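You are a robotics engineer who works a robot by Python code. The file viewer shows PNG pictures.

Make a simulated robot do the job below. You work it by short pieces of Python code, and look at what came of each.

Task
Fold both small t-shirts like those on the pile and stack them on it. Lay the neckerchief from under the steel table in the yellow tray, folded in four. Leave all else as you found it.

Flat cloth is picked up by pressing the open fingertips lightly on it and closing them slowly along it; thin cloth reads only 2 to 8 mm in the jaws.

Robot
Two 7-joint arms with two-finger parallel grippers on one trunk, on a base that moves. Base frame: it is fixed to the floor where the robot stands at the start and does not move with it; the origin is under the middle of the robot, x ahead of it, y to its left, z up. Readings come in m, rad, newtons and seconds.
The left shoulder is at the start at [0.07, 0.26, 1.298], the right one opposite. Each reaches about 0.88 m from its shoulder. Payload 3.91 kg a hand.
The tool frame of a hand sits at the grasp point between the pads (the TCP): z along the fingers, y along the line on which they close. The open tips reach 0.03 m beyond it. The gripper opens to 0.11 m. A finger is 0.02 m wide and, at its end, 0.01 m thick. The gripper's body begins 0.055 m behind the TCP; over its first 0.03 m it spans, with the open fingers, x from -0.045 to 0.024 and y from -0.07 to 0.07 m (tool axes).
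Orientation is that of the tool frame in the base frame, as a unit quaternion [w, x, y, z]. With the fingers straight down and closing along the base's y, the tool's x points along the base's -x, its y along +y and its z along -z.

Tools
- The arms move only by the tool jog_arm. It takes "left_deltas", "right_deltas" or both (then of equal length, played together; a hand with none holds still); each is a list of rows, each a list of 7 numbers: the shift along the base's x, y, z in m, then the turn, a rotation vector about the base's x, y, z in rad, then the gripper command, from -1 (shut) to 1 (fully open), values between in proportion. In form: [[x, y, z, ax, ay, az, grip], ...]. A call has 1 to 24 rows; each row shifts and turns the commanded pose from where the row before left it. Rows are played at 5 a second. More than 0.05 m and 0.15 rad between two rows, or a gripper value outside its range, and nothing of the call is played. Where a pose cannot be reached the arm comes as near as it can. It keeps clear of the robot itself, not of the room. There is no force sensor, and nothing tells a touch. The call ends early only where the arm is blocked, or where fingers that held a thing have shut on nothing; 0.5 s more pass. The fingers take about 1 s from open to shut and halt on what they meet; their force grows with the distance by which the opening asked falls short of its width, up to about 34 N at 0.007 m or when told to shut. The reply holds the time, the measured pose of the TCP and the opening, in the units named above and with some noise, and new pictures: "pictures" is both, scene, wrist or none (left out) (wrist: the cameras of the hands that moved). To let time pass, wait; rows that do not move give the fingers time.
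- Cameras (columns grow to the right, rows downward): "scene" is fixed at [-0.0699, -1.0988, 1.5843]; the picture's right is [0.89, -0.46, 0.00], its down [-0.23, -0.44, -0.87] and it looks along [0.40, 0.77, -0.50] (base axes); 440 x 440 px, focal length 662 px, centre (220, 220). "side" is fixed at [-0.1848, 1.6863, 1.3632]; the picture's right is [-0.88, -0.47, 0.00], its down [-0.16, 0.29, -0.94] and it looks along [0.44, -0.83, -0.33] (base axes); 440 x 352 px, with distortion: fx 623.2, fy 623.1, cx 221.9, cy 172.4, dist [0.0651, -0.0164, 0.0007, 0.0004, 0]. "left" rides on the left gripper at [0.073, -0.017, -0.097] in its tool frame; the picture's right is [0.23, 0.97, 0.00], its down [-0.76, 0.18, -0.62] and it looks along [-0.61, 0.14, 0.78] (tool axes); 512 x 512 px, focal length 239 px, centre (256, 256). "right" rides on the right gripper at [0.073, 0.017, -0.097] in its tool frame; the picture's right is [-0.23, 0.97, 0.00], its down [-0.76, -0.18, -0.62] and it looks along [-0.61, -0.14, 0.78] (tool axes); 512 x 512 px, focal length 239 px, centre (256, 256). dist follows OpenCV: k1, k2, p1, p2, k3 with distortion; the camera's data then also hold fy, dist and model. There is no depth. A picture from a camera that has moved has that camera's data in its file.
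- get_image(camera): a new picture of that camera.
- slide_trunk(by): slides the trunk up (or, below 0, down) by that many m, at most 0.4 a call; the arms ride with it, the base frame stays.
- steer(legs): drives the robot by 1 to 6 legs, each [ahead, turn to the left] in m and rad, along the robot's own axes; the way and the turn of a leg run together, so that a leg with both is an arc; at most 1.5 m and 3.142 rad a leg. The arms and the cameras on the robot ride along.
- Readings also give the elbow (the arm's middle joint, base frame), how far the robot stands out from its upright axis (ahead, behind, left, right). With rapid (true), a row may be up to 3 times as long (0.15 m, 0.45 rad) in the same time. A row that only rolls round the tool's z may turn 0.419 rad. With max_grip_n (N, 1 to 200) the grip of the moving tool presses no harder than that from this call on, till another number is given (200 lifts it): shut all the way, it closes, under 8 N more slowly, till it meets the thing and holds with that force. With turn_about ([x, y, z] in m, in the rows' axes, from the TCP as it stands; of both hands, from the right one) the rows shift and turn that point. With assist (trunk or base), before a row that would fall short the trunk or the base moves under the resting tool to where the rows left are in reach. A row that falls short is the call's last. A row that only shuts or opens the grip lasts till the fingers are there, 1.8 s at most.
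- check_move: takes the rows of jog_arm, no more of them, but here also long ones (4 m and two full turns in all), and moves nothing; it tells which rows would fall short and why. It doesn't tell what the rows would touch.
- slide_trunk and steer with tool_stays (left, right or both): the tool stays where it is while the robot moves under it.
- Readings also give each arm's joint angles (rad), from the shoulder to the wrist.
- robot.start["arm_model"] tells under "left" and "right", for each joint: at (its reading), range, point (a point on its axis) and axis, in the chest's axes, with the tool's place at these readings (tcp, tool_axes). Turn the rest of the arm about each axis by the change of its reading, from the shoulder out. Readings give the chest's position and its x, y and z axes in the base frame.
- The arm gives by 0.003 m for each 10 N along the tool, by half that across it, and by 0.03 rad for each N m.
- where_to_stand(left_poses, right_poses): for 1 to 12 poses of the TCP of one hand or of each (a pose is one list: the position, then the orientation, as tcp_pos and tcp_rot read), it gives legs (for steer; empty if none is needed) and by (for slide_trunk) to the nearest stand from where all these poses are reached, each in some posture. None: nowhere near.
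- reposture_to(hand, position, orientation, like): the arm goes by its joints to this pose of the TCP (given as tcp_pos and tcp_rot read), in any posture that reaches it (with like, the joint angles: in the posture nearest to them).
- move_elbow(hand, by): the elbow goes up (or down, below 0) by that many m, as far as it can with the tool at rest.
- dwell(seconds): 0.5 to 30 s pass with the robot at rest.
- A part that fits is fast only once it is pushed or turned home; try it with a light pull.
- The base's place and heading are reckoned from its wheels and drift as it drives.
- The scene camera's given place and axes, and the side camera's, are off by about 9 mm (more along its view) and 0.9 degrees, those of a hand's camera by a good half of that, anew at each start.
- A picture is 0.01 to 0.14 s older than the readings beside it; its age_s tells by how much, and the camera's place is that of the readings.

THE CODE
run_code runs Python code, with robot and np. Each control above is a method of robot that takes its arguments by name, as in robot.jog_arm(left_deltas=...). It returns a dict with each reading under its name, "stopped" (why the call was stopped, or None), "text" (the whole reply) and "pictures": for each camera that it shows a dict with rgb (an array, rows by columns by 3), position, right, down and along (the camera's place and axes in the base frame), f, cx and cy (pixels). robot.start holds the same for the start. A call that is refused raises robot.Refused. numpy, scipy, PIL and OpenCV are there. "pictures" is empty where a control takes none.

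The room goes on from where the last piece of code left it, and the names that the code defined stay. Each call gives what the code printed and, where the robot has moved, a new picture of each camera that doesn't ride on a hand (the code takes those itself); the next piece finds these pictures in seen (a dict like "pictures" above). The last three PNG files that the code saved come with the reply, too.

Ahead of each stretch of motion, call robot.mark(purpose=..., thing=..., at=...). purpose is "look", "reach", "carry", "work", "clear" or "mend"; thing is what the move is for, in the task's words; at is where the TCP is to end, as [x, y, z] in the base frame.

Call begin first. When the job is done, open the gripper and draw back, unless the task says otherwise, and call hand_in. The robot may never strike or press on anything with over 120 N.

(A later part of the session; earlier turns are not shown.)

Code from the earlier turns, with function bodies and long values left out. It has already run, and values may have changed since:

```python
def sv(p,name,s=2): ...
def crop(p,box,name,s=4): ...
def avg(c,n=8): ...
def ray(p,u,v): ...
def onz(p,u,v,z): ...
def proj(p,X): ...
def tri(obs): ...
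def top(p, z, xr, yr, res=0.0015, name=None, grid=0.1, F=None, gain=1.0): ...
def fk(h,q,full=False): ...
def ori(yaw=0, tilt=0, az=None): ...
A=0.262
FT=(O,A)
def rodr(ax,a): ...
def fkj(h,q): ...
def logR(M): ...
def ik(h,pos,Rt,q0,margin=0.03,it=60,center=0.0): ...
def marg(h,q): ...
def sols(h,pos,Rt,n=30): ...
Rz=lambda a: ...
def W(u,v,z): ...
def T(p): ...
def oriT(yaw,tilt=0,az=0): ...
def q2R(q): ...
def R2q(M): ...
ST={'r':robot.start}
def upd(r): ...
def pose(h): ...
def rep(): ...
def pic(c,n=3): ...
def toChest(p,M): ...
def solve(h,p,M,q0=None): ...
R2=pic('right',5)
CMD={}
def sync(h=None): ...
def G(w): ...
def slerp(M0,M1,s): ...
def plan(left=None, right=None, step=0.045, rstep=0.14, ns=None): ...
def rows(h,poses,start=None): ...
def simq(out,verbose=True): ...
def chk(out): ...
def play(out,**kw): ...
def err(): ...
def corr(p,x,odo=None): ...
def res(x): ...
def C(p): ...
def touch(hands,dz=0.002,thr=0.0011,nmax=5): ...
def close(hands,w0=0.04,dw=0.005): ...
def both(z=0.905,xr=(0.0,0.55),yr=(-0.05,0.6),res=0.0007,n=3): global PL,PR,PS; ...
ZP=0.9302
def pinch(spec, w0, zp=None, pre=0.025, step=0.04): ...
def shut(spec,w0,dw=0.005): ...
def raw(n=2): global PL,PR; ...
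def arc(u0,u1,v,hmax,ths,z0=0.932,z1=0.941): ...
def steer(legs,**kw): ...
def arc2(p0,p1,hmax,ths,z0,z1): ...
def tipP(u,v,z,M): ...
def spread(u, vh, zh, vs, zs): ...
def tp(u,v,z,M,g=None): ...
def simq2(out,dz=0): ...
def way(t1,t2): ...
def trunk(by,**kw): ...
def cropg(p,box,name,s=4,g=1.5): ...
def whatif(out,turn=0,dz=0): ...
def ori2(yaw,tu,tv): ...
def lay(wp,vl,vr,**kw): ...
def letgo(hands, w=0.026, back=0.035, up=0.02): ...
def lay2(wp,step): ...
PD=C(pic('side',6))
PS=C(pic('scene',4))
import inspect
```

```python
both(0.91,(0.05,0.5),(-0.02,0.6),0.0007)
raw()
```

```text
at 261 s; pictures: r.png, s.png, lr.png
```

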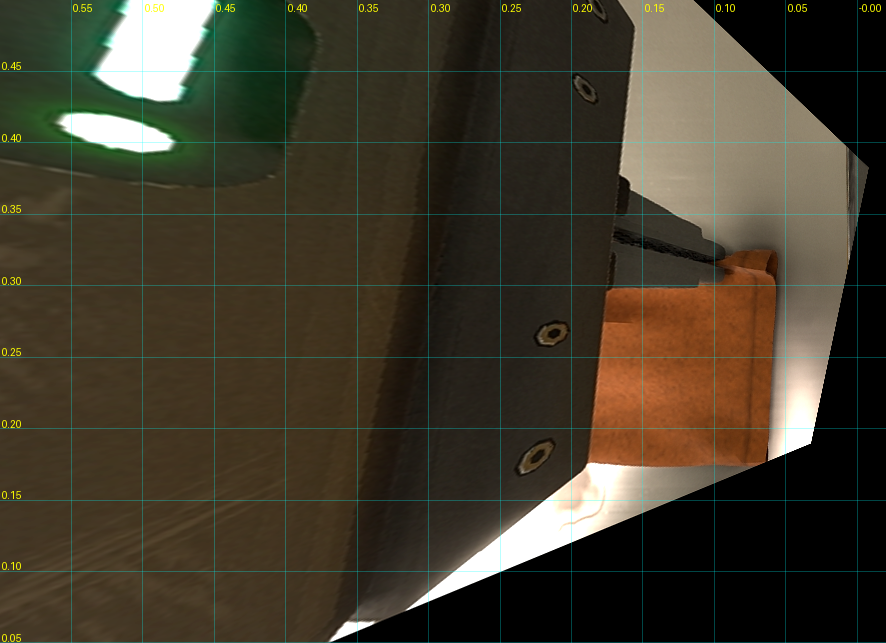

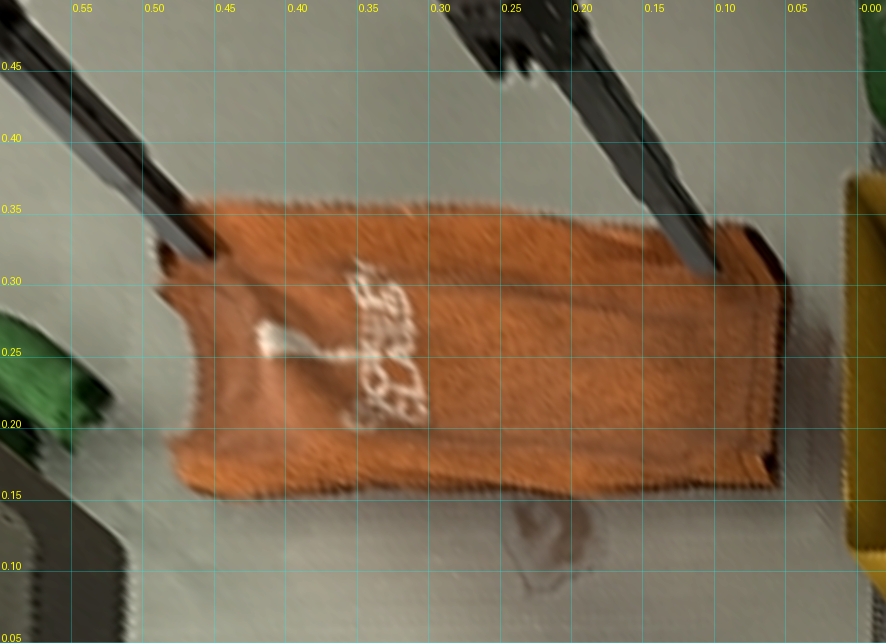

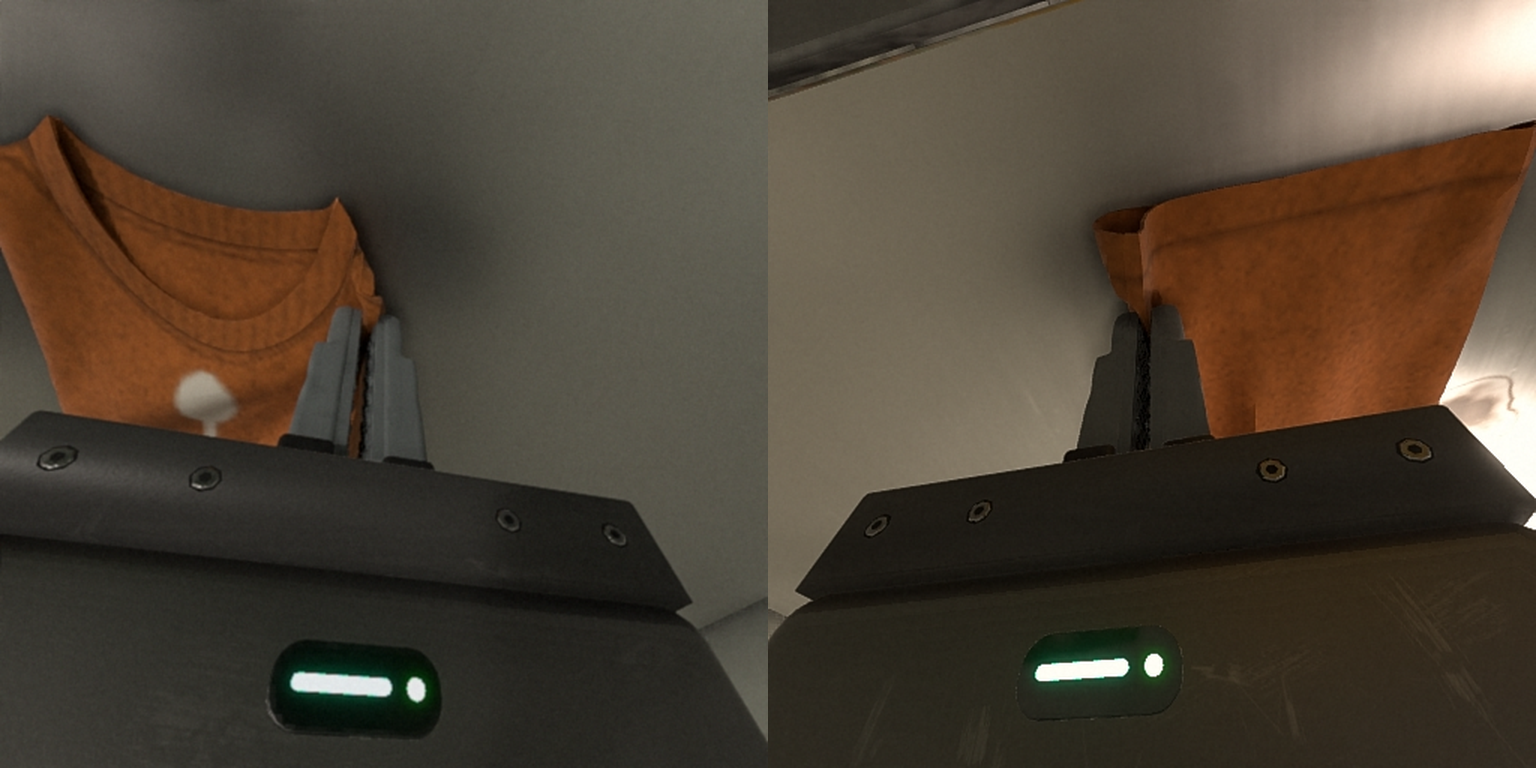

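```python
robot.mark(purpose='clear',thing='orange t-shirt',at=list(W(0.24,0.43,1.10)))
pL,ML,_=CMD['left'];pR,MR,_=CMD['right']
du=W(1,0,0)-W(0,0,0)
pl=plan(left=[(pL+du*0.009,None,G(0.028)),None,(pL+du*0.011+[0,0,0.04],None,None),(W(0.25,0.42,1.11),oriT(-90),G(0.04))],
        right=[(pR+du*0.010,None,G(0.028)),None,(pR+du*0.012+[0,0,0.04],None,None),(W(0.25,0.14,1.11),oriT(90),G(0.04))],ns=[3,1,3,0])
assert simq(pl); play(pl); rep()
both(0.91,(0.05,0.5),(-0.02,0.6),0.0007)
```

```text
left 11 rows; max err 0.0000 min margin 0.21 bad [] q end [ 2.    0.21 -2.14  1.55 -1.11  0.43  1.34]
right 11 rows; max err 0.0000 min margin 0.23 bad [] q end [ 2.    0.21 -2.14  1.53 -1.11  0.43  1.29]
t 264.6 base T [-0.319  0.288] hd -0.014 chest z 1.3102
left [0.2487 0.421  1.1115] w 0.0395 q [ 1.96  0.24 -2.04  1.55 -1.21  0.39  1.3 ] elb [0.11 0.61 1.44]
right [0.2493 0.1408 1.1119] w 0.0403 q [ 1.93  0.24 -2.    1.51 -1.25  0.37  1.24] elb [ 0.1  -0.04  1.43]
at 265 s; pictures: scene, side, l.png, r.png, s.png
```

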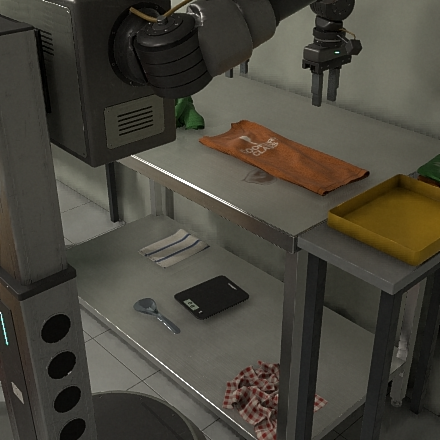

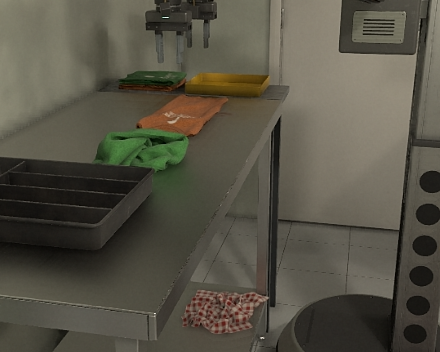

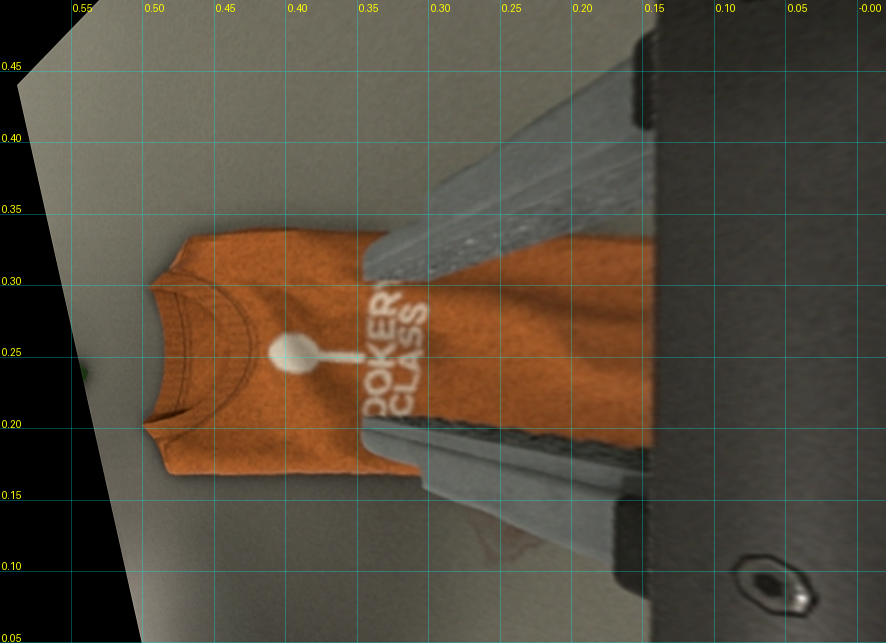

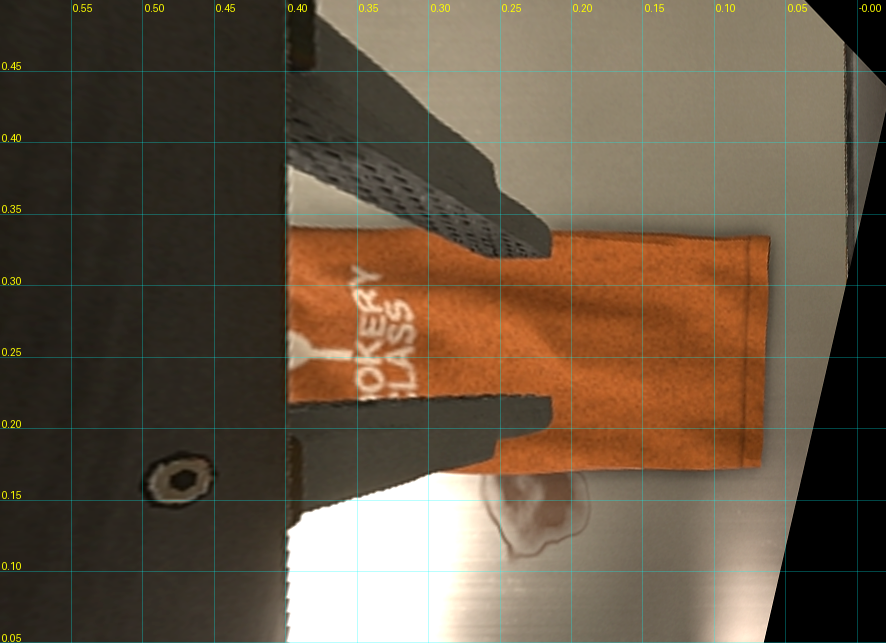

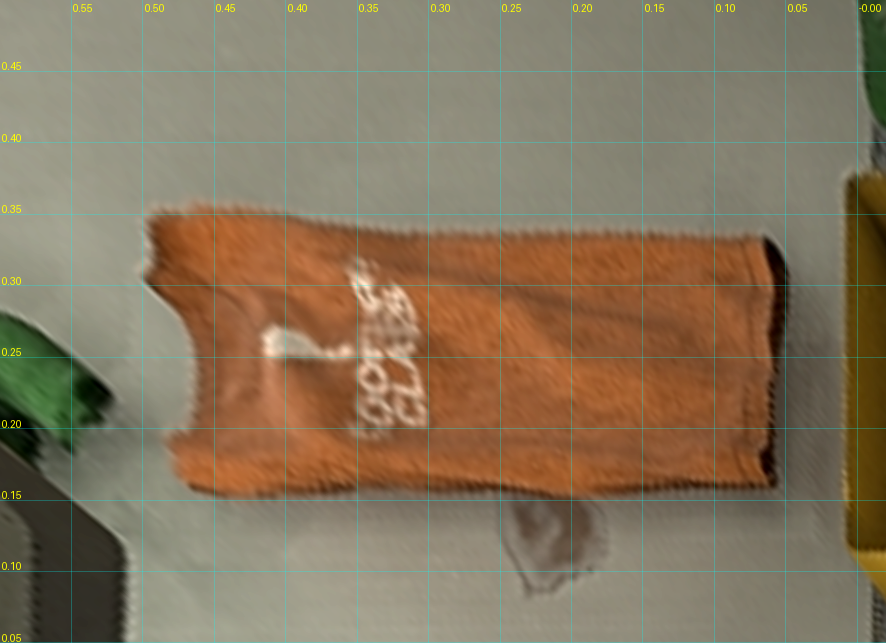

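```python
top(C(R2) if 'cal' not in R2 else R2,0.935,(0.3,0.66),(-0.28,0.05),res=0.0005,F=FT,grid=0.05,name='p.png',gain=1.4)
crop(PS,(320,130,440,220),'ps.png',7)
```

```text
at 265 s; pictures: p.png, ps.png
```

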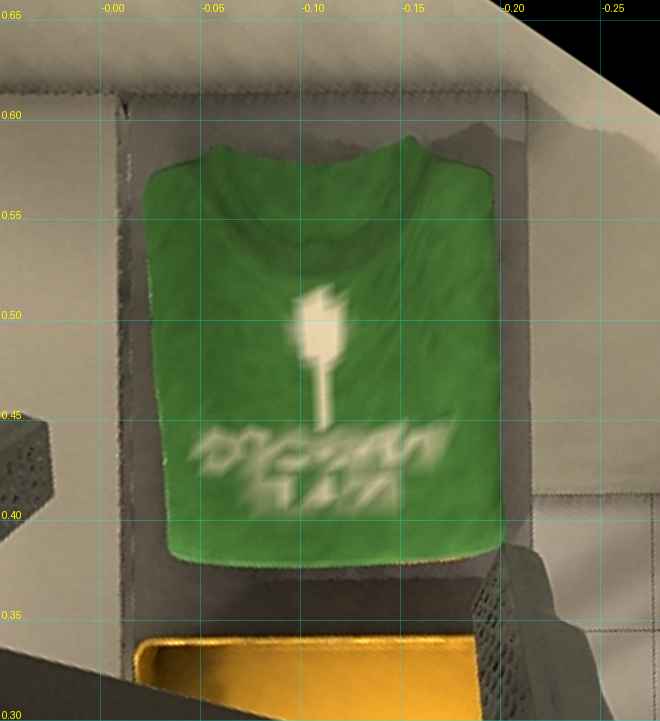

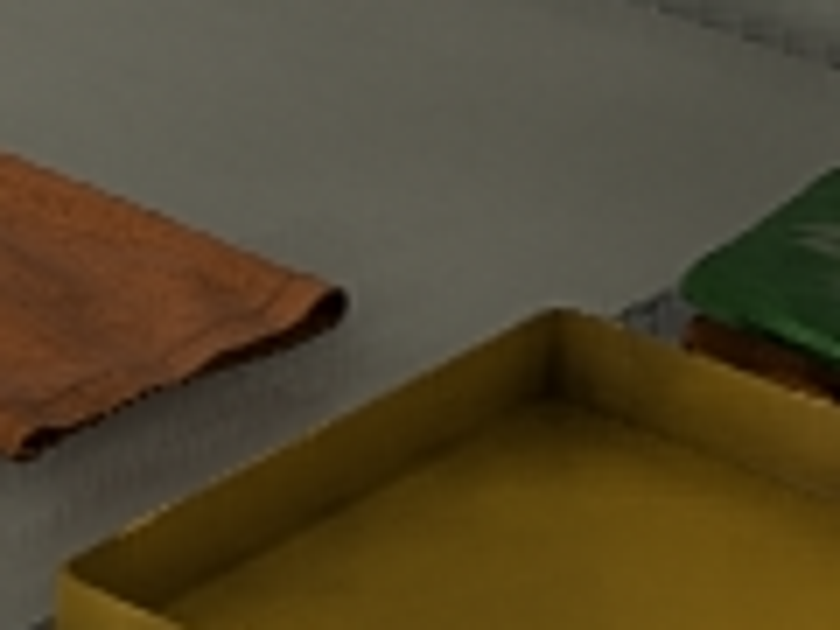

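```python
r=ST['r']; b=r['robot x, y, heading']; print(b,r['chest position'],r['chest axes'])
import contextlib
@contextlib.contextmanager
def atbase(u,v,hd,cz=None,q=None):
    r0=ST['r']; r=dict(r0); b=r0['robot x, y, heading']; Q=Rz(A+hd-b[2]); P=W(u,v,0)
    c=np.array(r0['chest position'])-[b[0],b[1],0]; c=Q@c+[P[0],P[1],0]
    if cz: c[2]=cz
    r['chest axes']=(np.array(r0['chest axes'])@Q.T).tolist(); r['chest position']=list(c)
    if q:
        for h in q: r[h+'_joint angles']=q[h]
    ST['r']=r
    try: yield
    finally: ST['r']=r0
def sq(h,p,M,q0=None):
    q0=np.array(ST['r'][h+'_joint angles']) if q0 is None else q0
    pc,Mc=toChest(p,M); q,e=ik(h,pc,Mc,q0,it=150,center=0.2,margin=0.02); return q,e
for bv in (-0.113,-0.05,0.0):
  for cz in (1.2,1.31,1.4):
    with atbase(-0.295,bv,np.arctan2(-0.113-bv,0.87),cz):
        o=[]
        for t in (55,65,75):
            um=0
            for u in np.arange(0.5,0.68,0.01):
                es=[sq(h,tipP(u,v,1.18,ori2(y,t,0)),ori2(y,t,0))[1] for h,v,y in(('left',-0.05,-90),('right',-0.176,90))]
                if max(es)<0.001: um=u
                else: break
            o.append(round(um,2))
        print(bv,cz,o)
```

```text
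[0.1961, 0.0238, 0.248] [0.1942, 0.0259, 1.3102] [[0.9699, 0.2435, -0.0008], [-0.2435, 0.9699, -0.0001], [0.0008, 0.0003, 1.0]]
-0.113 1.2 [np.float64(0.59), np.float64(0.61), np.float64(0.64)]
-0.113 1.31 [np.float64(0.6), np.float64(0.62), np.float64(0.64)]
-0.113 1.4 [np.float64(0.59), np.float64(0.62), np.float64(0.62)]
-0.05 1.2 [np.float64(0.58), np.float64(0.61), np.float64(0.64)]
-0.05 1.31 [np.float64(0.59), np.float64(0.62), np.float64(0.64)]
-0.05 1.4 [np.float64(0.59), np.float64(0.61), np.float64(0.62)]
0.0 1.2 [np.float64(0.57), np.float64(0.6), np.float64(0.63)]
0.0 1.31 [np.float64(0.58), np.float64(0.61), np.float64(0.63)]
0.0 1.4 [np.float64(0.58), np.float64(0.61), np.float64(0.61)]
at 265 s; pictures: none, as the robot has not moved
```

```python
VM=0.273
ML=ori2(0,10,0); MR=ori2(180,0,0)
for bv in (0.0,0.04):
  for hd in (30,40,50,60,70):
    with atbase(-0.30,bv,np.radians(hd),1.36):
        s=''
        for z in (0.90,1.19):
            for h,u,M in(('left',0.19,ML),('right',0.316,MR)):
                q,e=sq(h,tipP(u,VM,z,M),M); s+=' | %s z%.2f e%.3f m%.2f q7 %.2f'%(h[0],z,e,marg(h,q),q[6])
        print(bv,hd,s)
```

```text
0.0 30  | l z0.90 e0.000 m0.32 q7 2.22 | r z0.90 e0.020 m0.02 q7 0.15 | l z1.19 e0.000 m0.34 q7 2.59 | r z1.19 e0.000 m0.02 q7 0.03
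0.0 40  | l z0.90 e0.000 m0.12 q7 1.92 | r z0.90 e0.000 m0.34 q7 -0.17 | l z1.19 e0.000 m0.15 q7 2.42 | r z1.19 e0.000 m0.24 q7 0.08
0.0 50  | l z0.90 e0.040 m0.02 q7 1.31 | r z0.90 e0.000 m0.36 q7 0.01 | l z1.19 e0.050 m0.02 q7 2.04 | r z1.19 e0.000 m0.26 q7 0.20
0.0 60  | l z0.90 e0.183 m0.02 q7 1.36 | r z0.90 e0.000 m0.37 q7 0.10 | l z1.19 e0.112 m0.02 q7 2.03 | r z1.19 e0.000 m0.22 q7 0.27
0.0 70  | l z0.90 e0.354 m0.02 q7 1.49 | r z0.90 e0.000 m0.37 q7 0.14 | l z1.19 e0.173 m0.02 q7 1.97 | r z1.19 e0.000 m0.10 q7 0.29
0.04 30  | l z0.90 e0.000 m0.30 q7 2.28 | r z0.90 e0.000 m0.26 q7 -0.18 | l z1.19 e0.000 m0.32 q7 2.66 | r z1.19 e0.000 m0.21 q7 -0.00
0.04 40  | l z0.90 e0.000 m0.06 q7 1.96 | r z0.90 e0.000 m0.35 q7 -0.09 | l z1.19 e0.000 m0.09 q7 2.49 | r z1.19 e0.000 m0.29 q7 0.13
0.04 50  | l z0.90 e0.116 m0.02 q7 1.38 | r z0.90 e0.000 m0.37 q7 0.04 | l z1.19 e0.036 m0.02 q7 2.21 | r z1.19 e0.000 m0.27 q7 0.22
0.04 60  | l z0.90 e0.296 m0.02 q7 2.32 | r z0.90 e0.000 m0.37 q7 0.11 | l z1.19 e0.134 m0.02 q7 2.04 | r z1.19 e0.000 m0.19 q7 0.28
0.04 70  | l z0.90 e0.315 m0.02 q7 2.25 | r z0.90 e0.000 m0.37 q7 0.13 | l z1.19 e0.192 m0.02 q7 2.43 | r z1.19 e0.000 m0.04 q7 0.29
at 265 s; pictures: none, as the robot has not moved
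```

```python
def xf(pose,bu,bv,hd):
    # pose for a robot at (bu,bv,hd) -> the same relative pose for the robot as it stands
    b=ST['r']['robot x, y, heading']; Q=Rz(b[2]-A-hd); P=W(bu,bv,0)
    return (Q@(pose[0]-P)+[b[0],b[1],0],Q@pose[1],pose[2])
B=(-0.30,0.02,np.radians(35))
for tl in (0,10,15):
    ML=ori2(0,tl,0); MR=ori2(180,0,0)
    L=[xf(tp(0.19,VM,z,ML,G(0.04)),*B) for z in (0.96,0.90,1.17)]; Rr=[xf(tp(0.316,VM,z,MR,G(0.04)),*B) for z in (0.96,0.90,1.17)]
    pl=plan(left=L,right=Rr); simq(pl); chk(pl)
```

```text
left 15 rows; max err 0.0000 min margin 0.06 bad [] q end [ 2.14 -0.32 -2.13  1.09 -1.14  0.82  2.4 ]
right 15 rows; max err 0.0000 min margin 0.18 bad [] q end [ 2.1   0.   -2.38  1.02 -1.14  0.86  0.02]
check: every row is in reach
left 15 rows; max err 0.0000 min margin 0.23 bad [] q end [ 2.11 -0.16 -1.92  1.34 -1.14  0.47  2.53]
right 15 rows; max err 0.0000 min margin 0.18 bad [] q end [ 2.1   0.   -2.38  1.02 -1.14  0.86  0.02]
check: every row is in reach
left 15 rows; max err 0.0000 min margin 0.29 bad [] q end [ 2.09 -0.1  -1.86  1.46 -1.12  0.33  2.59]
right 15 rows; max err 0.0000 min margin 0.18 bad [] q end [ 2.1   0.   -2.38  1.02 -1.14  0.86  0.02]
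check: every row is in reach
at 265 s; pictures: scene, side
```

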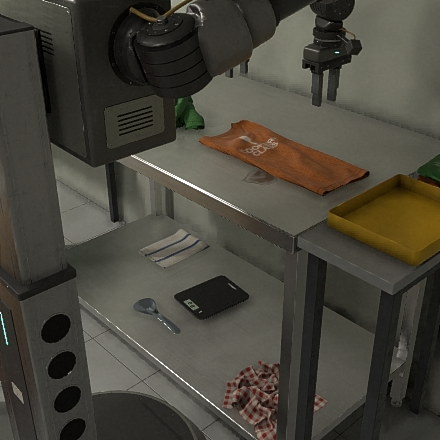

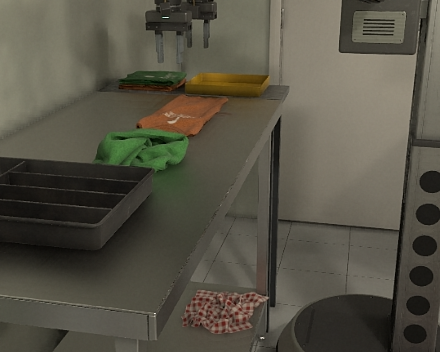

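```python
def goto(u,v,hd,back=None):
    b=ST['r']['robot x, y, heading']; p=T([b[0],b[1],0]); h0=b[2]-A
    d=np.array([u-p[0],v-p[1]]); L=np.linalg.norm(d); a=np.arctan2(d[1],d[0])
    wrap=lambda x:(x+np.pi)%(2*np.pi)-np.pi
    opts=[]
    for s,aa in((1,a),(-1,wrap(a+np.pi))):
        t1=wrap(aa-h0); t2=wrap(hd-aa); opts.append((abs(t1)+abs(t2),[[0,float(t1)],[float(s*L),0],[0,float(t2)]]))
    return min(opts,key=lambda o:o[0])[1] if back is None else opts[int(back)][1]
legs=goto(*B); print(legs)
robot.mark(purpose='reach',thing='orange t-shirt',at=list(W(0.316,VM,0.93)))
steer(legs)
both(0.91,(0.0,0.65),(-0.1,0.7),0.0009)
```

```text
[[0, 1.6559351927020174], [-0.26897443161715845, 0], [0, -1.0310699545040016]]
t 273.3 base T [-0.309  0.025] hd 0.536 chest z 1.3101
left [0.1067 0.436  1.1117] w 0.0395 q [ 1.96  0.24 -2.04  1.55 -1.21  0.38  1.3 ] elb [-0.11  0.52  1.44]
right [0.2536 0.1982 1.1121] w 0.0403 q [ 1.93  0.24 -2.    1.51 -1.26  0.37  1.23] elb [ 0.22 -0.04  1.43]
at 273 s; pictures: scene, side, l.png, r.png, s.png
```

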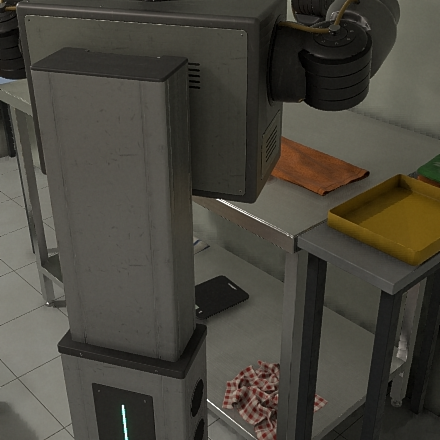

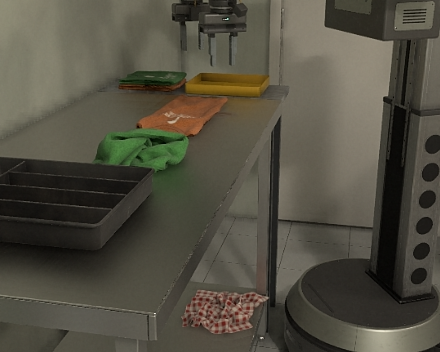

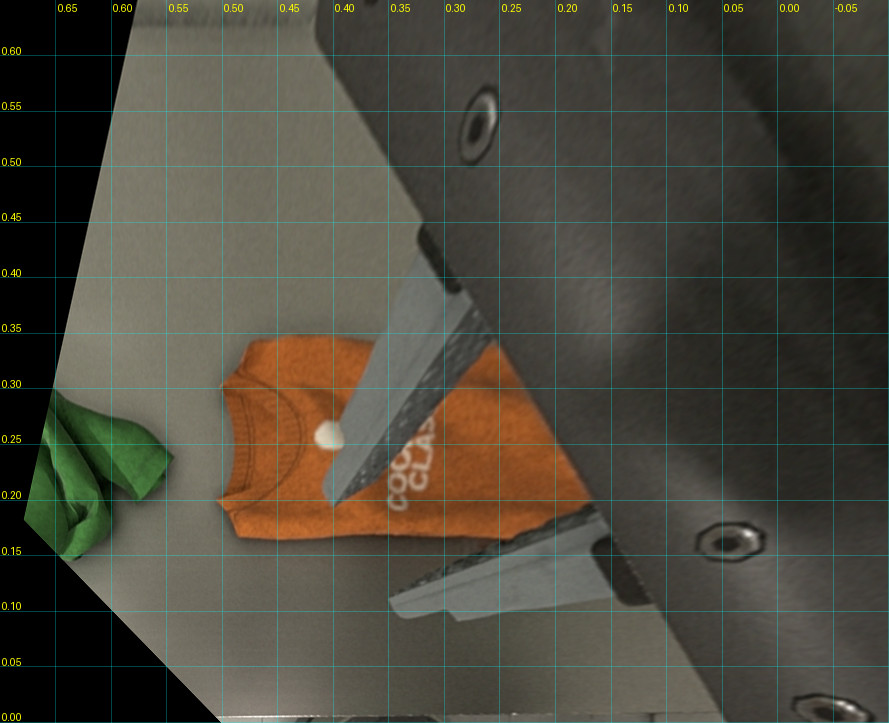

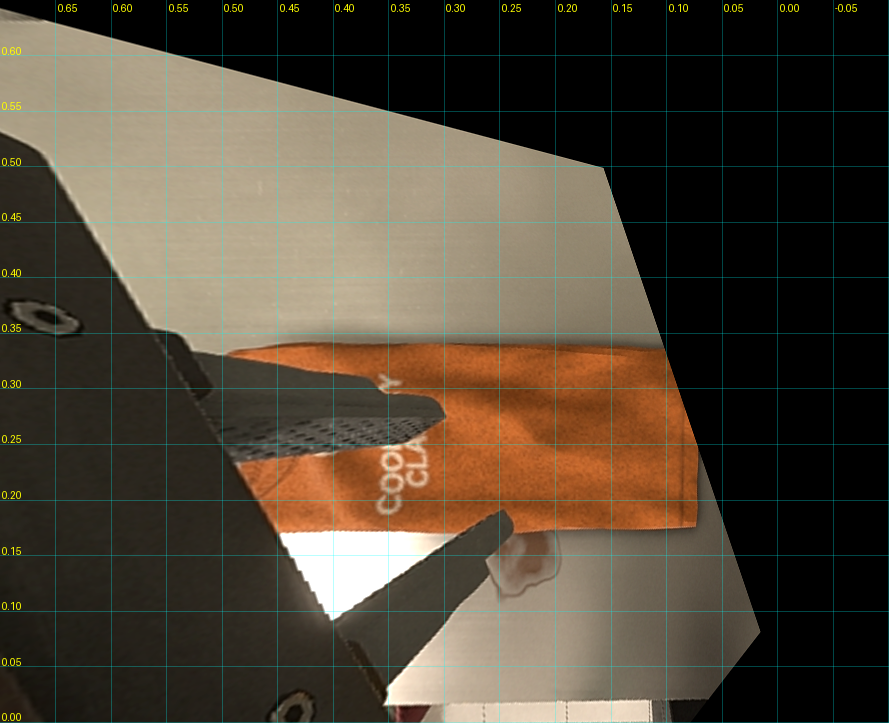

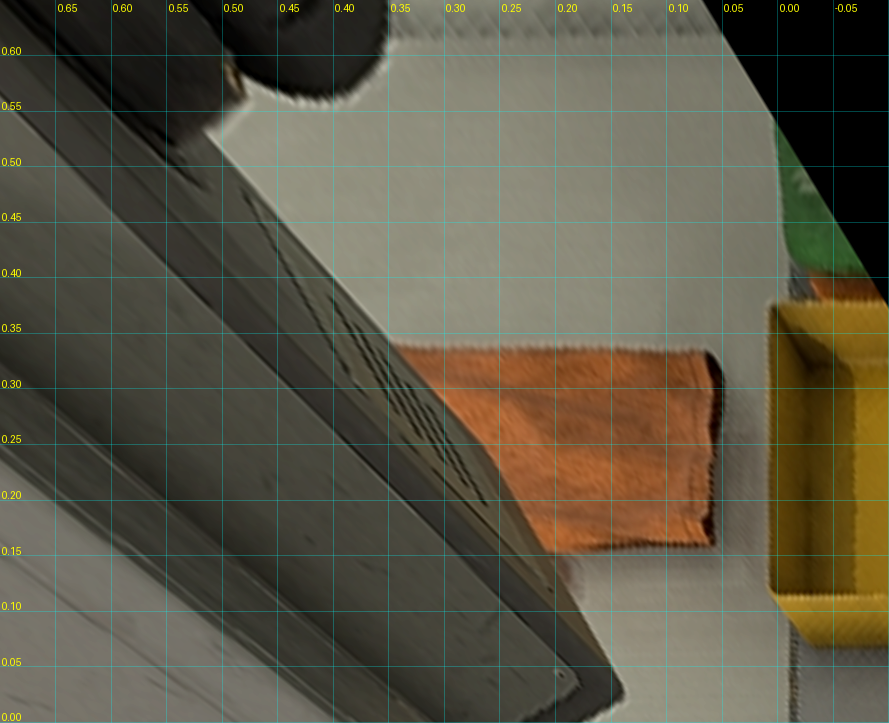

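```python
VM=0.279
ML=ori2(0,6,0); MR=ori2(180,3,0)
full=plan(left=[tp(0.191,VM,z,ML,G(0.04)) for z in (0.965,0.90,1.17)],right=[tp(0.318,VM,z,MR,G(0.04)) for z in (0.965,0.90,1.17)])
print(simq(full)); t=chk(full)
if 'every row' in t:
    robot.mark(purpose='reach',thing='orange t-shirt',at=list(W(0.318,VM,0.93)))
    pl=plan(left=[tp(0.191,VM,0.965,ML,G(0.04))],right=[tp(0.318,VM,0.965,MR,G(0.04))]); play(pl); rep()
    both(0.907,(0.1,0.42),(0.1,0.46),0.0005)
```

```text
left 16 rows; max err 0.0000 min margin 0.26 bad [] q end [ 2.12 -0.14 -2.    1.31 -1.15  0.57  2.52]
right 16 rows; max err 0.0000 min margin 0.11 bad [] q end [ 2.07 -0.14 -2.45  0.88 -1.11  0.91 -0.01]
True
check: every row is in reach
t 276.6 base T [-0.309  0.025] hd 0.536 chest z 1.309
left [0.1903 0.279  0.9937] w 0.0395 q [ 1.66 -0.13 -1.95  1.24 -1.15  0.12  2.44] elb [-0.02  0.41  1.33]
right [0.3188 0.2791 0.9947] w 0.0403 q [ 1.67 -0.09 -2.28  0.79 -1.09  0.51 -0.04] elb [0.18 0.08 1.33]
at 277 s; pictures: scene, side, l.png, r.png, s.png
```

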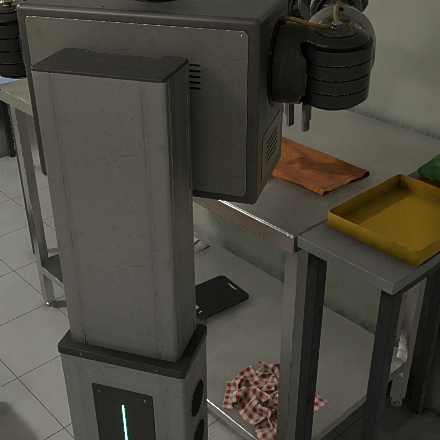

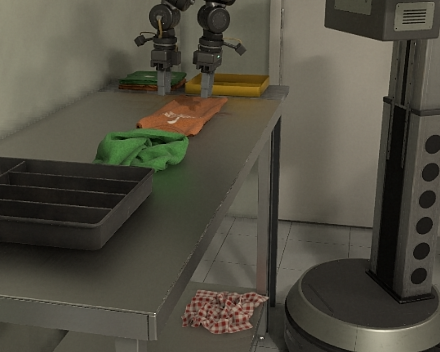

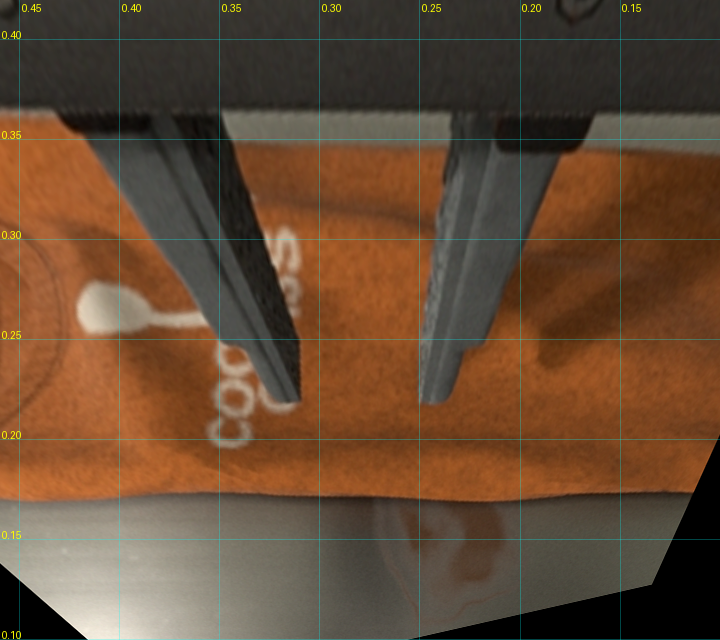

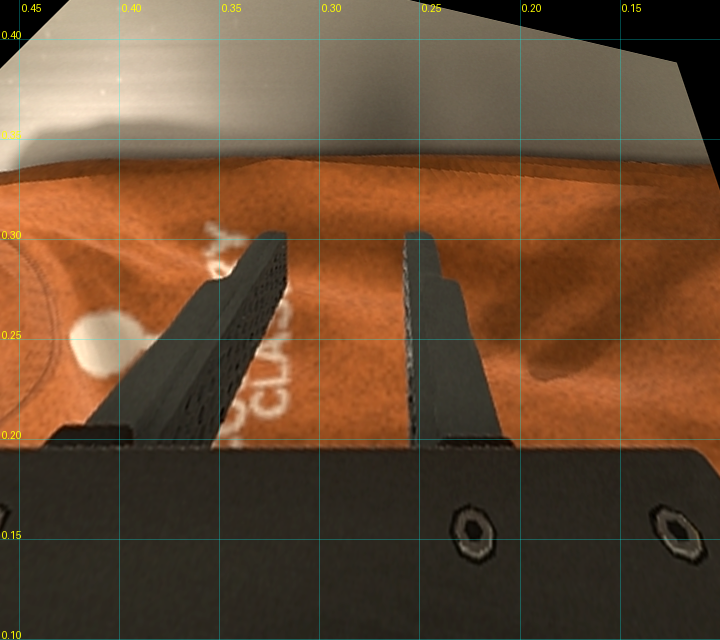

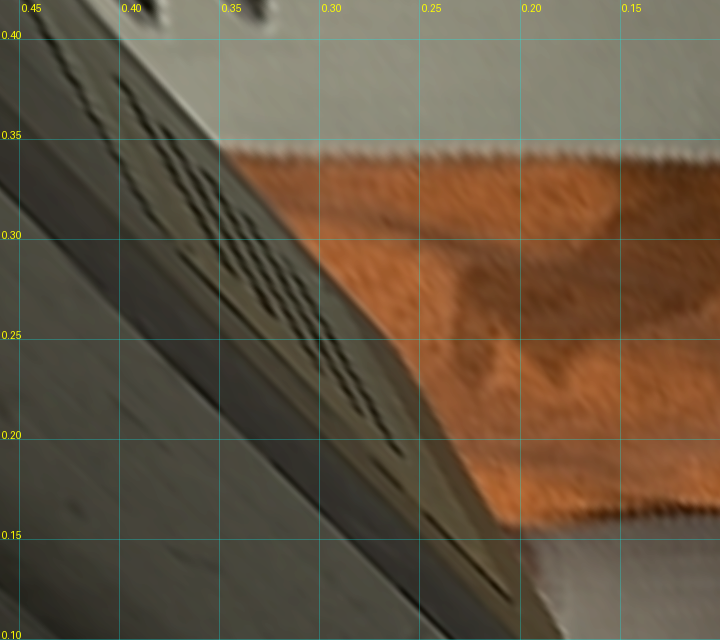

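```python
robot.mark(purpose='reach',thing='orange t-shirt',at=list(W(0.319,VM,0.932)))
spec={'left':((0.193-0.003,VM),ML,(0,0)),'right':((0.319-0.0016,VM),MR,(0,0))}
pinch(spec,0.044,zp={'left':ZP+0.0028,'right':ZP+0.0024},pre=0.02)
raw()
```

```text
left 6 rows; max err 0.0000 min margin 0.26 bad [] q end [ 1.49 -0.14 -1.9   1.12 -1.17 -0.01  2.32]
right 6 rows; max err 0.0000 min margin 0.27 bad [] q end [ 1.51 -0.13 -2.23  0.6  -1.1   0.43 -0.16]
left meas [0.1915 0.2791 0.9346] d [0.0015 0.0001 0.0016] rot [ 0.003 -0.004 -0.001] w 0.0434
right meas [0.3188 0.2792 0.9346] d [0.0014 0.0002 0.002 ] rot [-0.001  0.002 -0.001] w 0.0442
at 278 s; pictures: scene, side, lr.png
```

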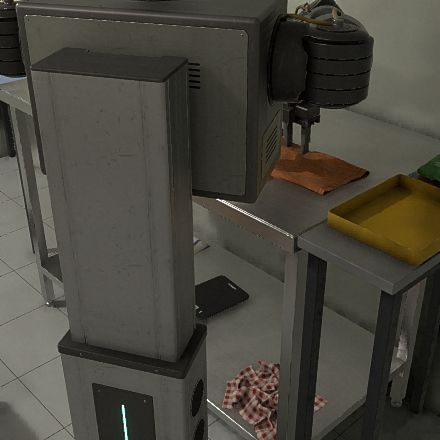

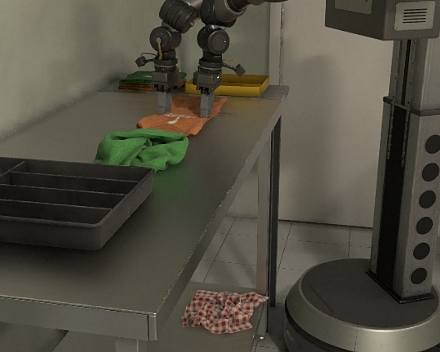

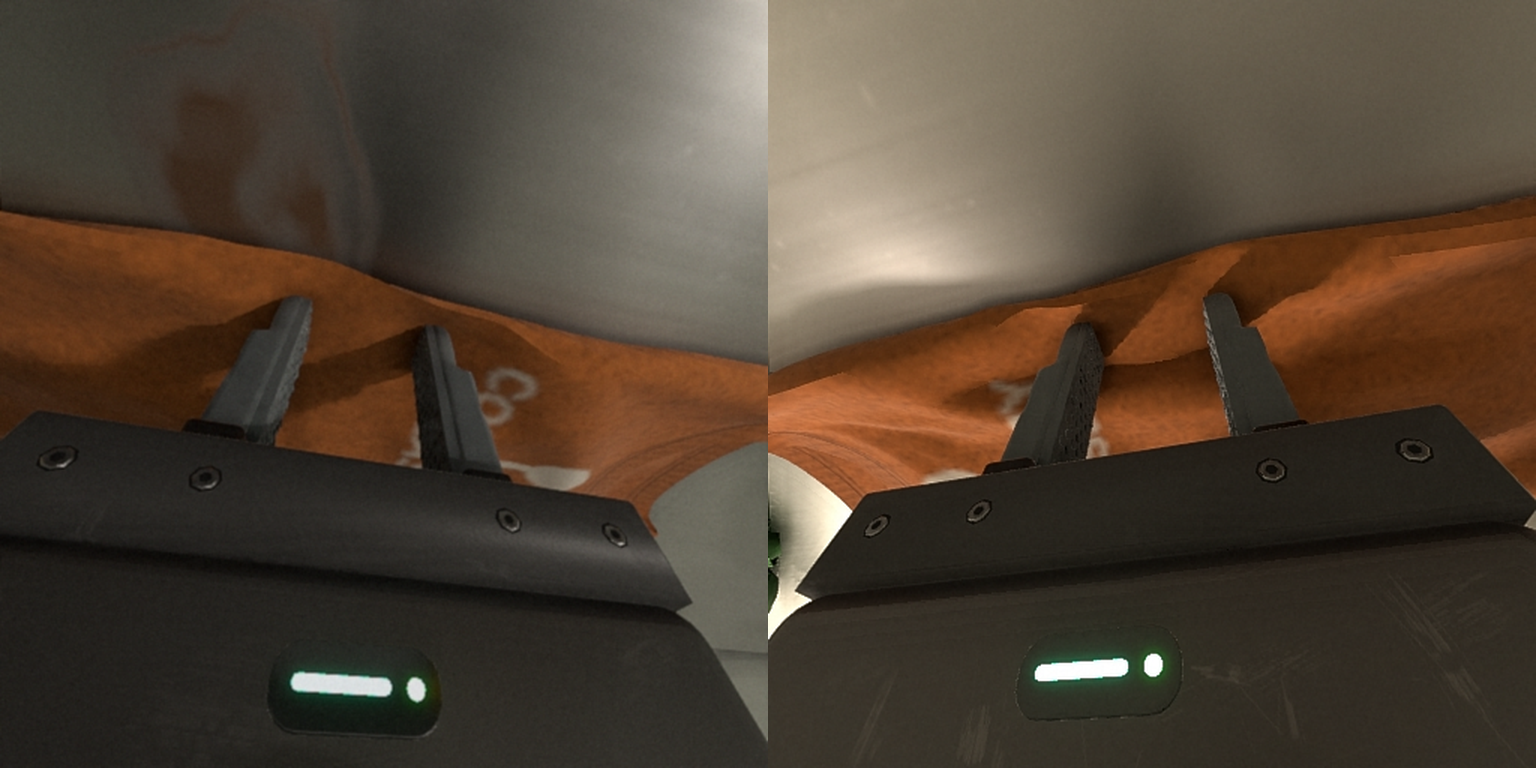

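```python
shut(spec,0.044); raw()
```

```text
left meas [0.1915 0.2783 0.9347] d [ 0.0015 -0.0007  0.0017] rot [ 0.001 -0.006 -0.001] w 0.0062
right meas [0.3191 0.2794 0.9347] d [0.0017 0.0004 0.0021] rot [ 0.003  0.    -0.001] w 0.0062
at 286 s; pictures: scene, side, lr.png
```

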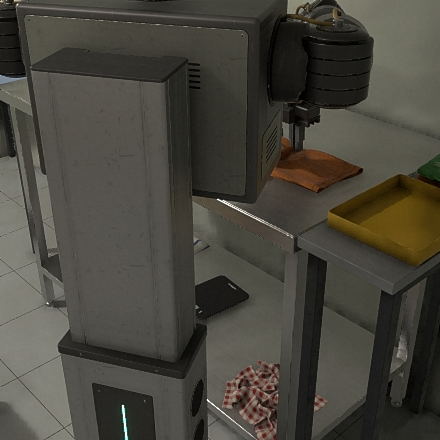

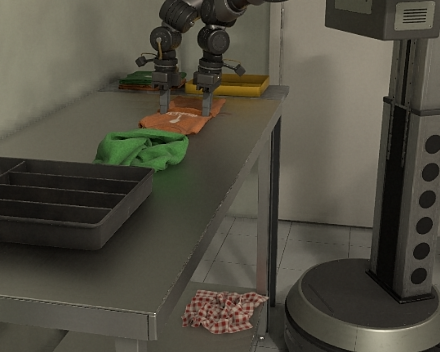

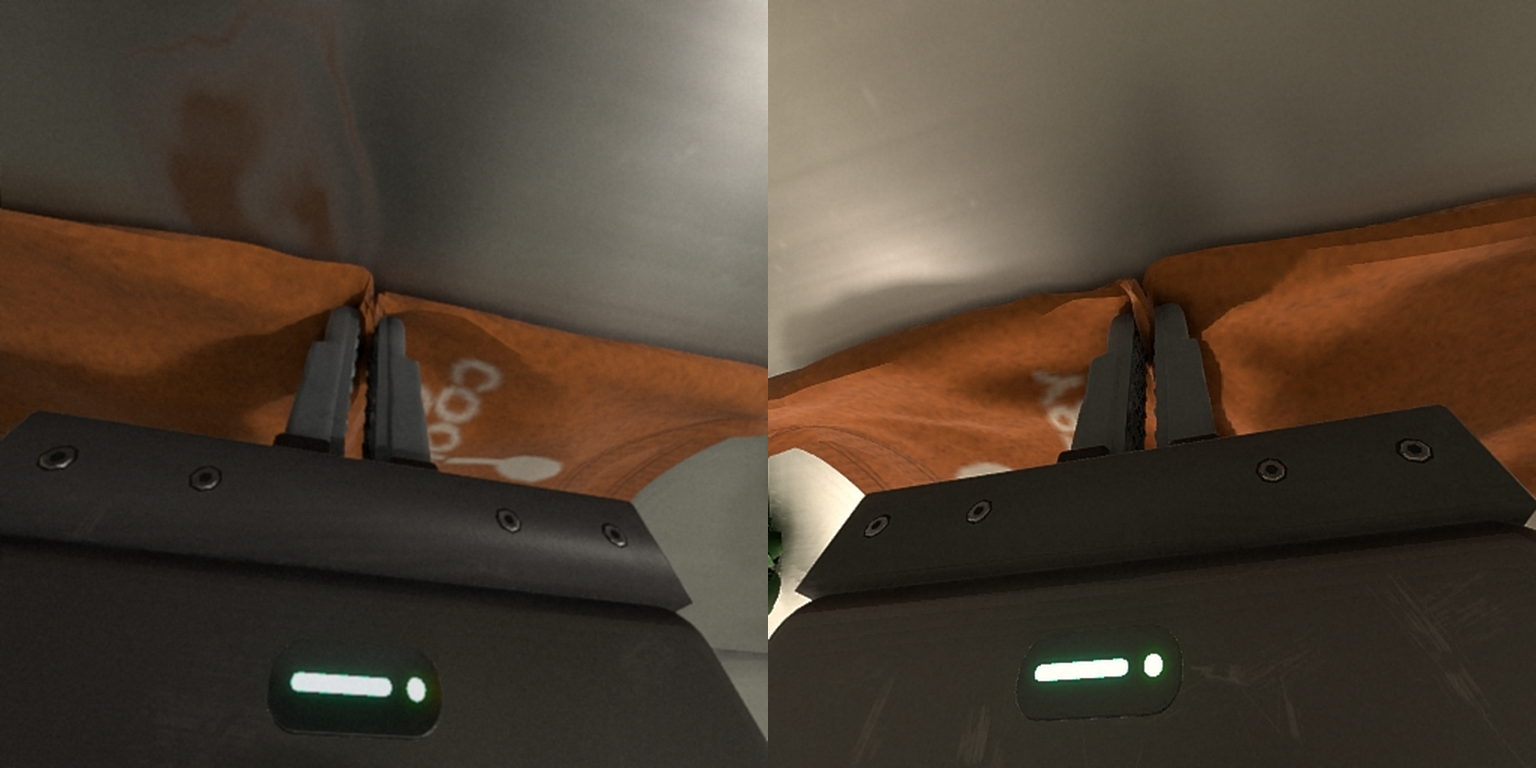

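```python
robot.mark(purpose='work',thing='orange t-shirt',at=list(W(0.319,VM,1.19)))
pl=plan(left=[tp(0.191,VM,0.93,ML),tp(0.190,VM+0.02,1.08,ML),tp(0.190,VM+0.015,1.16,ML)],right=[tp(0.320,VM,0.93,MR),tp(0.321,VM+0.02,1.08,MR),tp(0.321,VM+0.015,1.16,MR)],step=[0.015,0.028,0.02])
assert simq(pl); play(pl); rep()
PD=C(pic('side',3)); PS=C(pic('scene',3)); crop(PD,(120,0,270,150),'d.png',6); raw()
```

```text
left 13 rows; max err 0.0000 min margin 0.26 bad [] q end [ 2.1  -0.11 -2.01  1.32 -1.15  0.55  2.5 ]
right 13 rows; max err 0.0000 min margin 0.02 bad [] q end [ 2.03 -0.2  -2.55  0.78 -1.05  1.    0.01]
ERR {'left': np.float64(0.025685123181565548), 'right': np.float64(0.024210156413753695)} t: 288.9
left_tcp_pos: [0.6851, 0.1625, 1.1643]
left_tcp_rot: [0.054, -0.13, 0.99, 0.008]
left_grip_width: 0.005
left_joint angles: [2.0, -0.091, -1.911, 1.306, -1.239, 0.428, 2.457]
left_elbow: [0.421, 0.207, 1.456]
left hand out of reach, approached as far as the arm can: row 12 (row 12: the arm would meet the other arm; short by 0.009 m and 0.0 rad)
right_tcp_pos: [0.8132, 0.1967, 1.1659]
right_tcp_rot: [-0.003, 0.991, 0.13, 0.025]
right_grip_width: 0.0062
right_joint angles: [1.936, -0.209, -2.436, 0.653, -1.232, 0.902, -0.161]
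right_elbow: [0.682, -0.039, 1.418]
right hand out of reach, a
t 288.9 base T [-0.309  0.025] hd 0.536 chest z 1.3097
left [0.1891 0.2956 1.1643] w 0.005 q [ 2.   -0.09 -1.91  1.31 -1.24  0.43  2.46] elb [-0.05  0.41  1.46]
right [0.3217 0.2955 1.1659] w 0.0062 q [ 1.94 -0.21 -2.44  0.65 -1.23  0.9  -0.16] elb [0.13 0.1  1.42]
at 289 s; pictures: scene, side, d.png, lr.png
```

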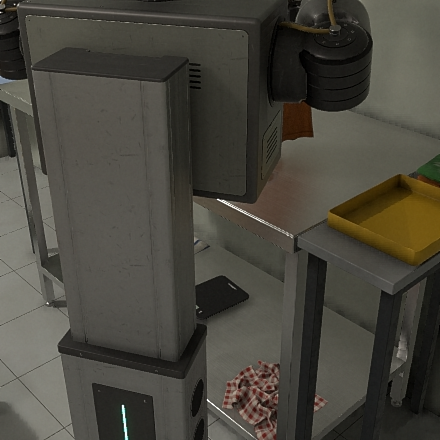

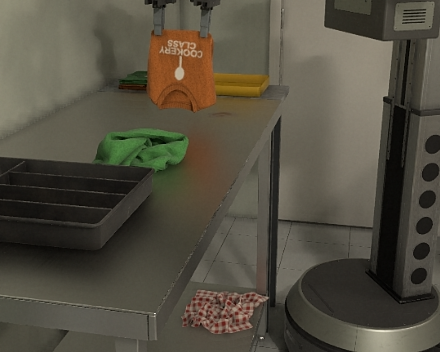

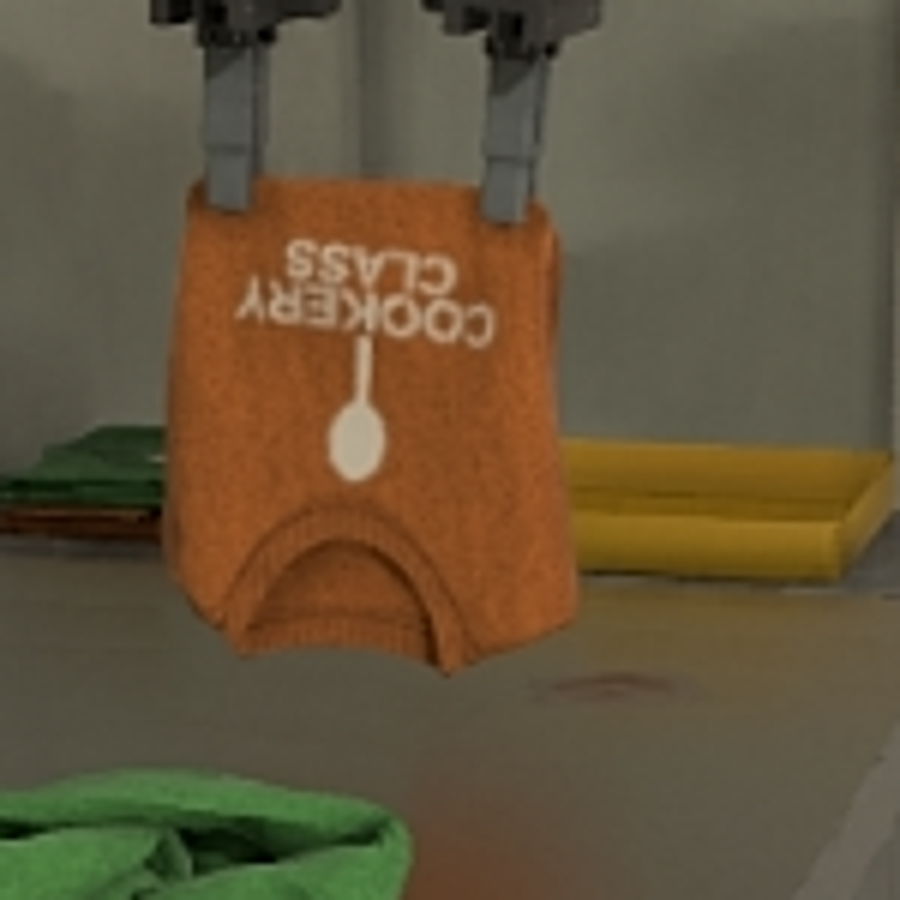

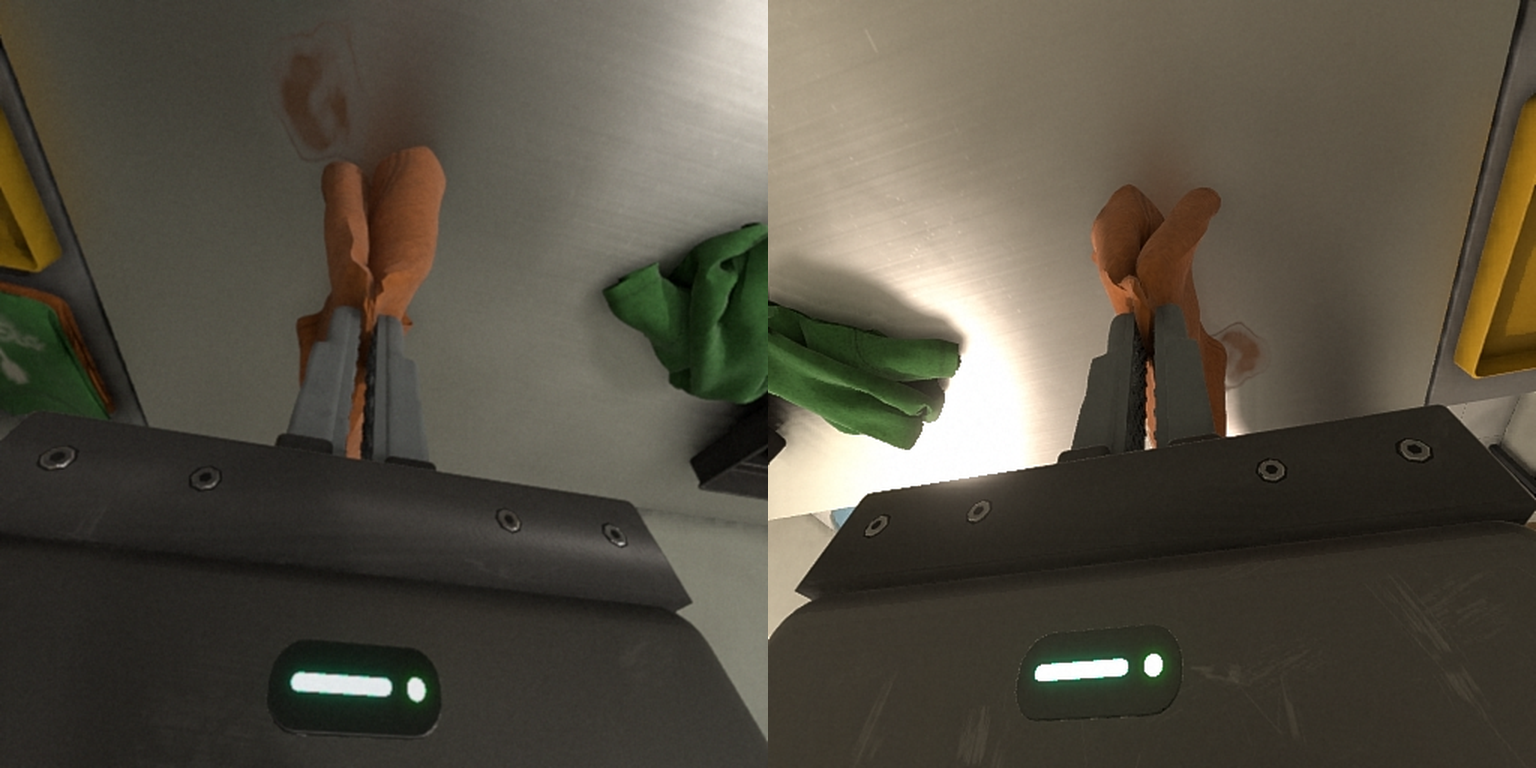

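```python
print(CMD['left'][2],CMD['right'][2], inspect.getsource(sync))
def pair(cu,cv,z,ang,tilt=0,half=0.065,spl=(6,3),g=-1):
    # ang: direction of the print face's normal (deg, table frame); left hand stands to its left
    Q=Rz(np.radians(ang)); o={}
    for h,s,y,sp in(('left',1,-90,spl[0]),('right',-1,90,spl[1])):
        M=Q@(ori2(0,tilt,0)@oriT(0).T)@ori2(y,0,-s*sp); d=Q@np.array([0,s*half,0])
        o[h]=tp(cu+d[0],cv+d[1],z,M,g)
    return o
def pplan(wps,**kw): return plan(left=[w['left'] for w in wps],right=[w['right'] for w in wps],**kw)
o=pair(0.255,0.2955,1.135,90,0,spl=(6,-3))
for h in o: print(h,o[h][0]-CMD[h][0],np.degrees(logR(o[h][1]@CMD[h][1].T)))
wps=[pair(0.25,0.285,1.155,72,0,spl=(8,2)),pair(0.245,0.27,1.18,55,5,spl=(7,5)),pair(0.25,0.255,1.195,39,12,spl=(6,6))]
pl=pplan(wps,rstep=0.1); simq(pl); chk(pl)
```

```text
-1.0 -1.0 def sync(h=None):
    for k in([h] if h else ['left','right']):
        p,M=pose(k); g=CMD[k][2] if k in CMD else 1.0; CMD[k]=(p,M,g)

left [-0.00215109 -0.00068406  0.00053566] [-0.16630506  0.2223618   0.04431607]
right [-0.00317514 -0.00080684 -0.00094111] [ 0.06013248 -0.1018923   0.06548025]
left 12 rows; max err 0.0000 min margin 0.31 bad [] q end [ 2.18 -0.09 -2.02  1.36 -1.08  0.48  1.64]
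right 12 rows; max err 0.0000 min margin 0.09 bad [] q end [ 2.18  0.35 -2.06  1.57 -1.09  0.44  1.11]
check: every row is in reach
at 290 s; pictures: scene, side
```

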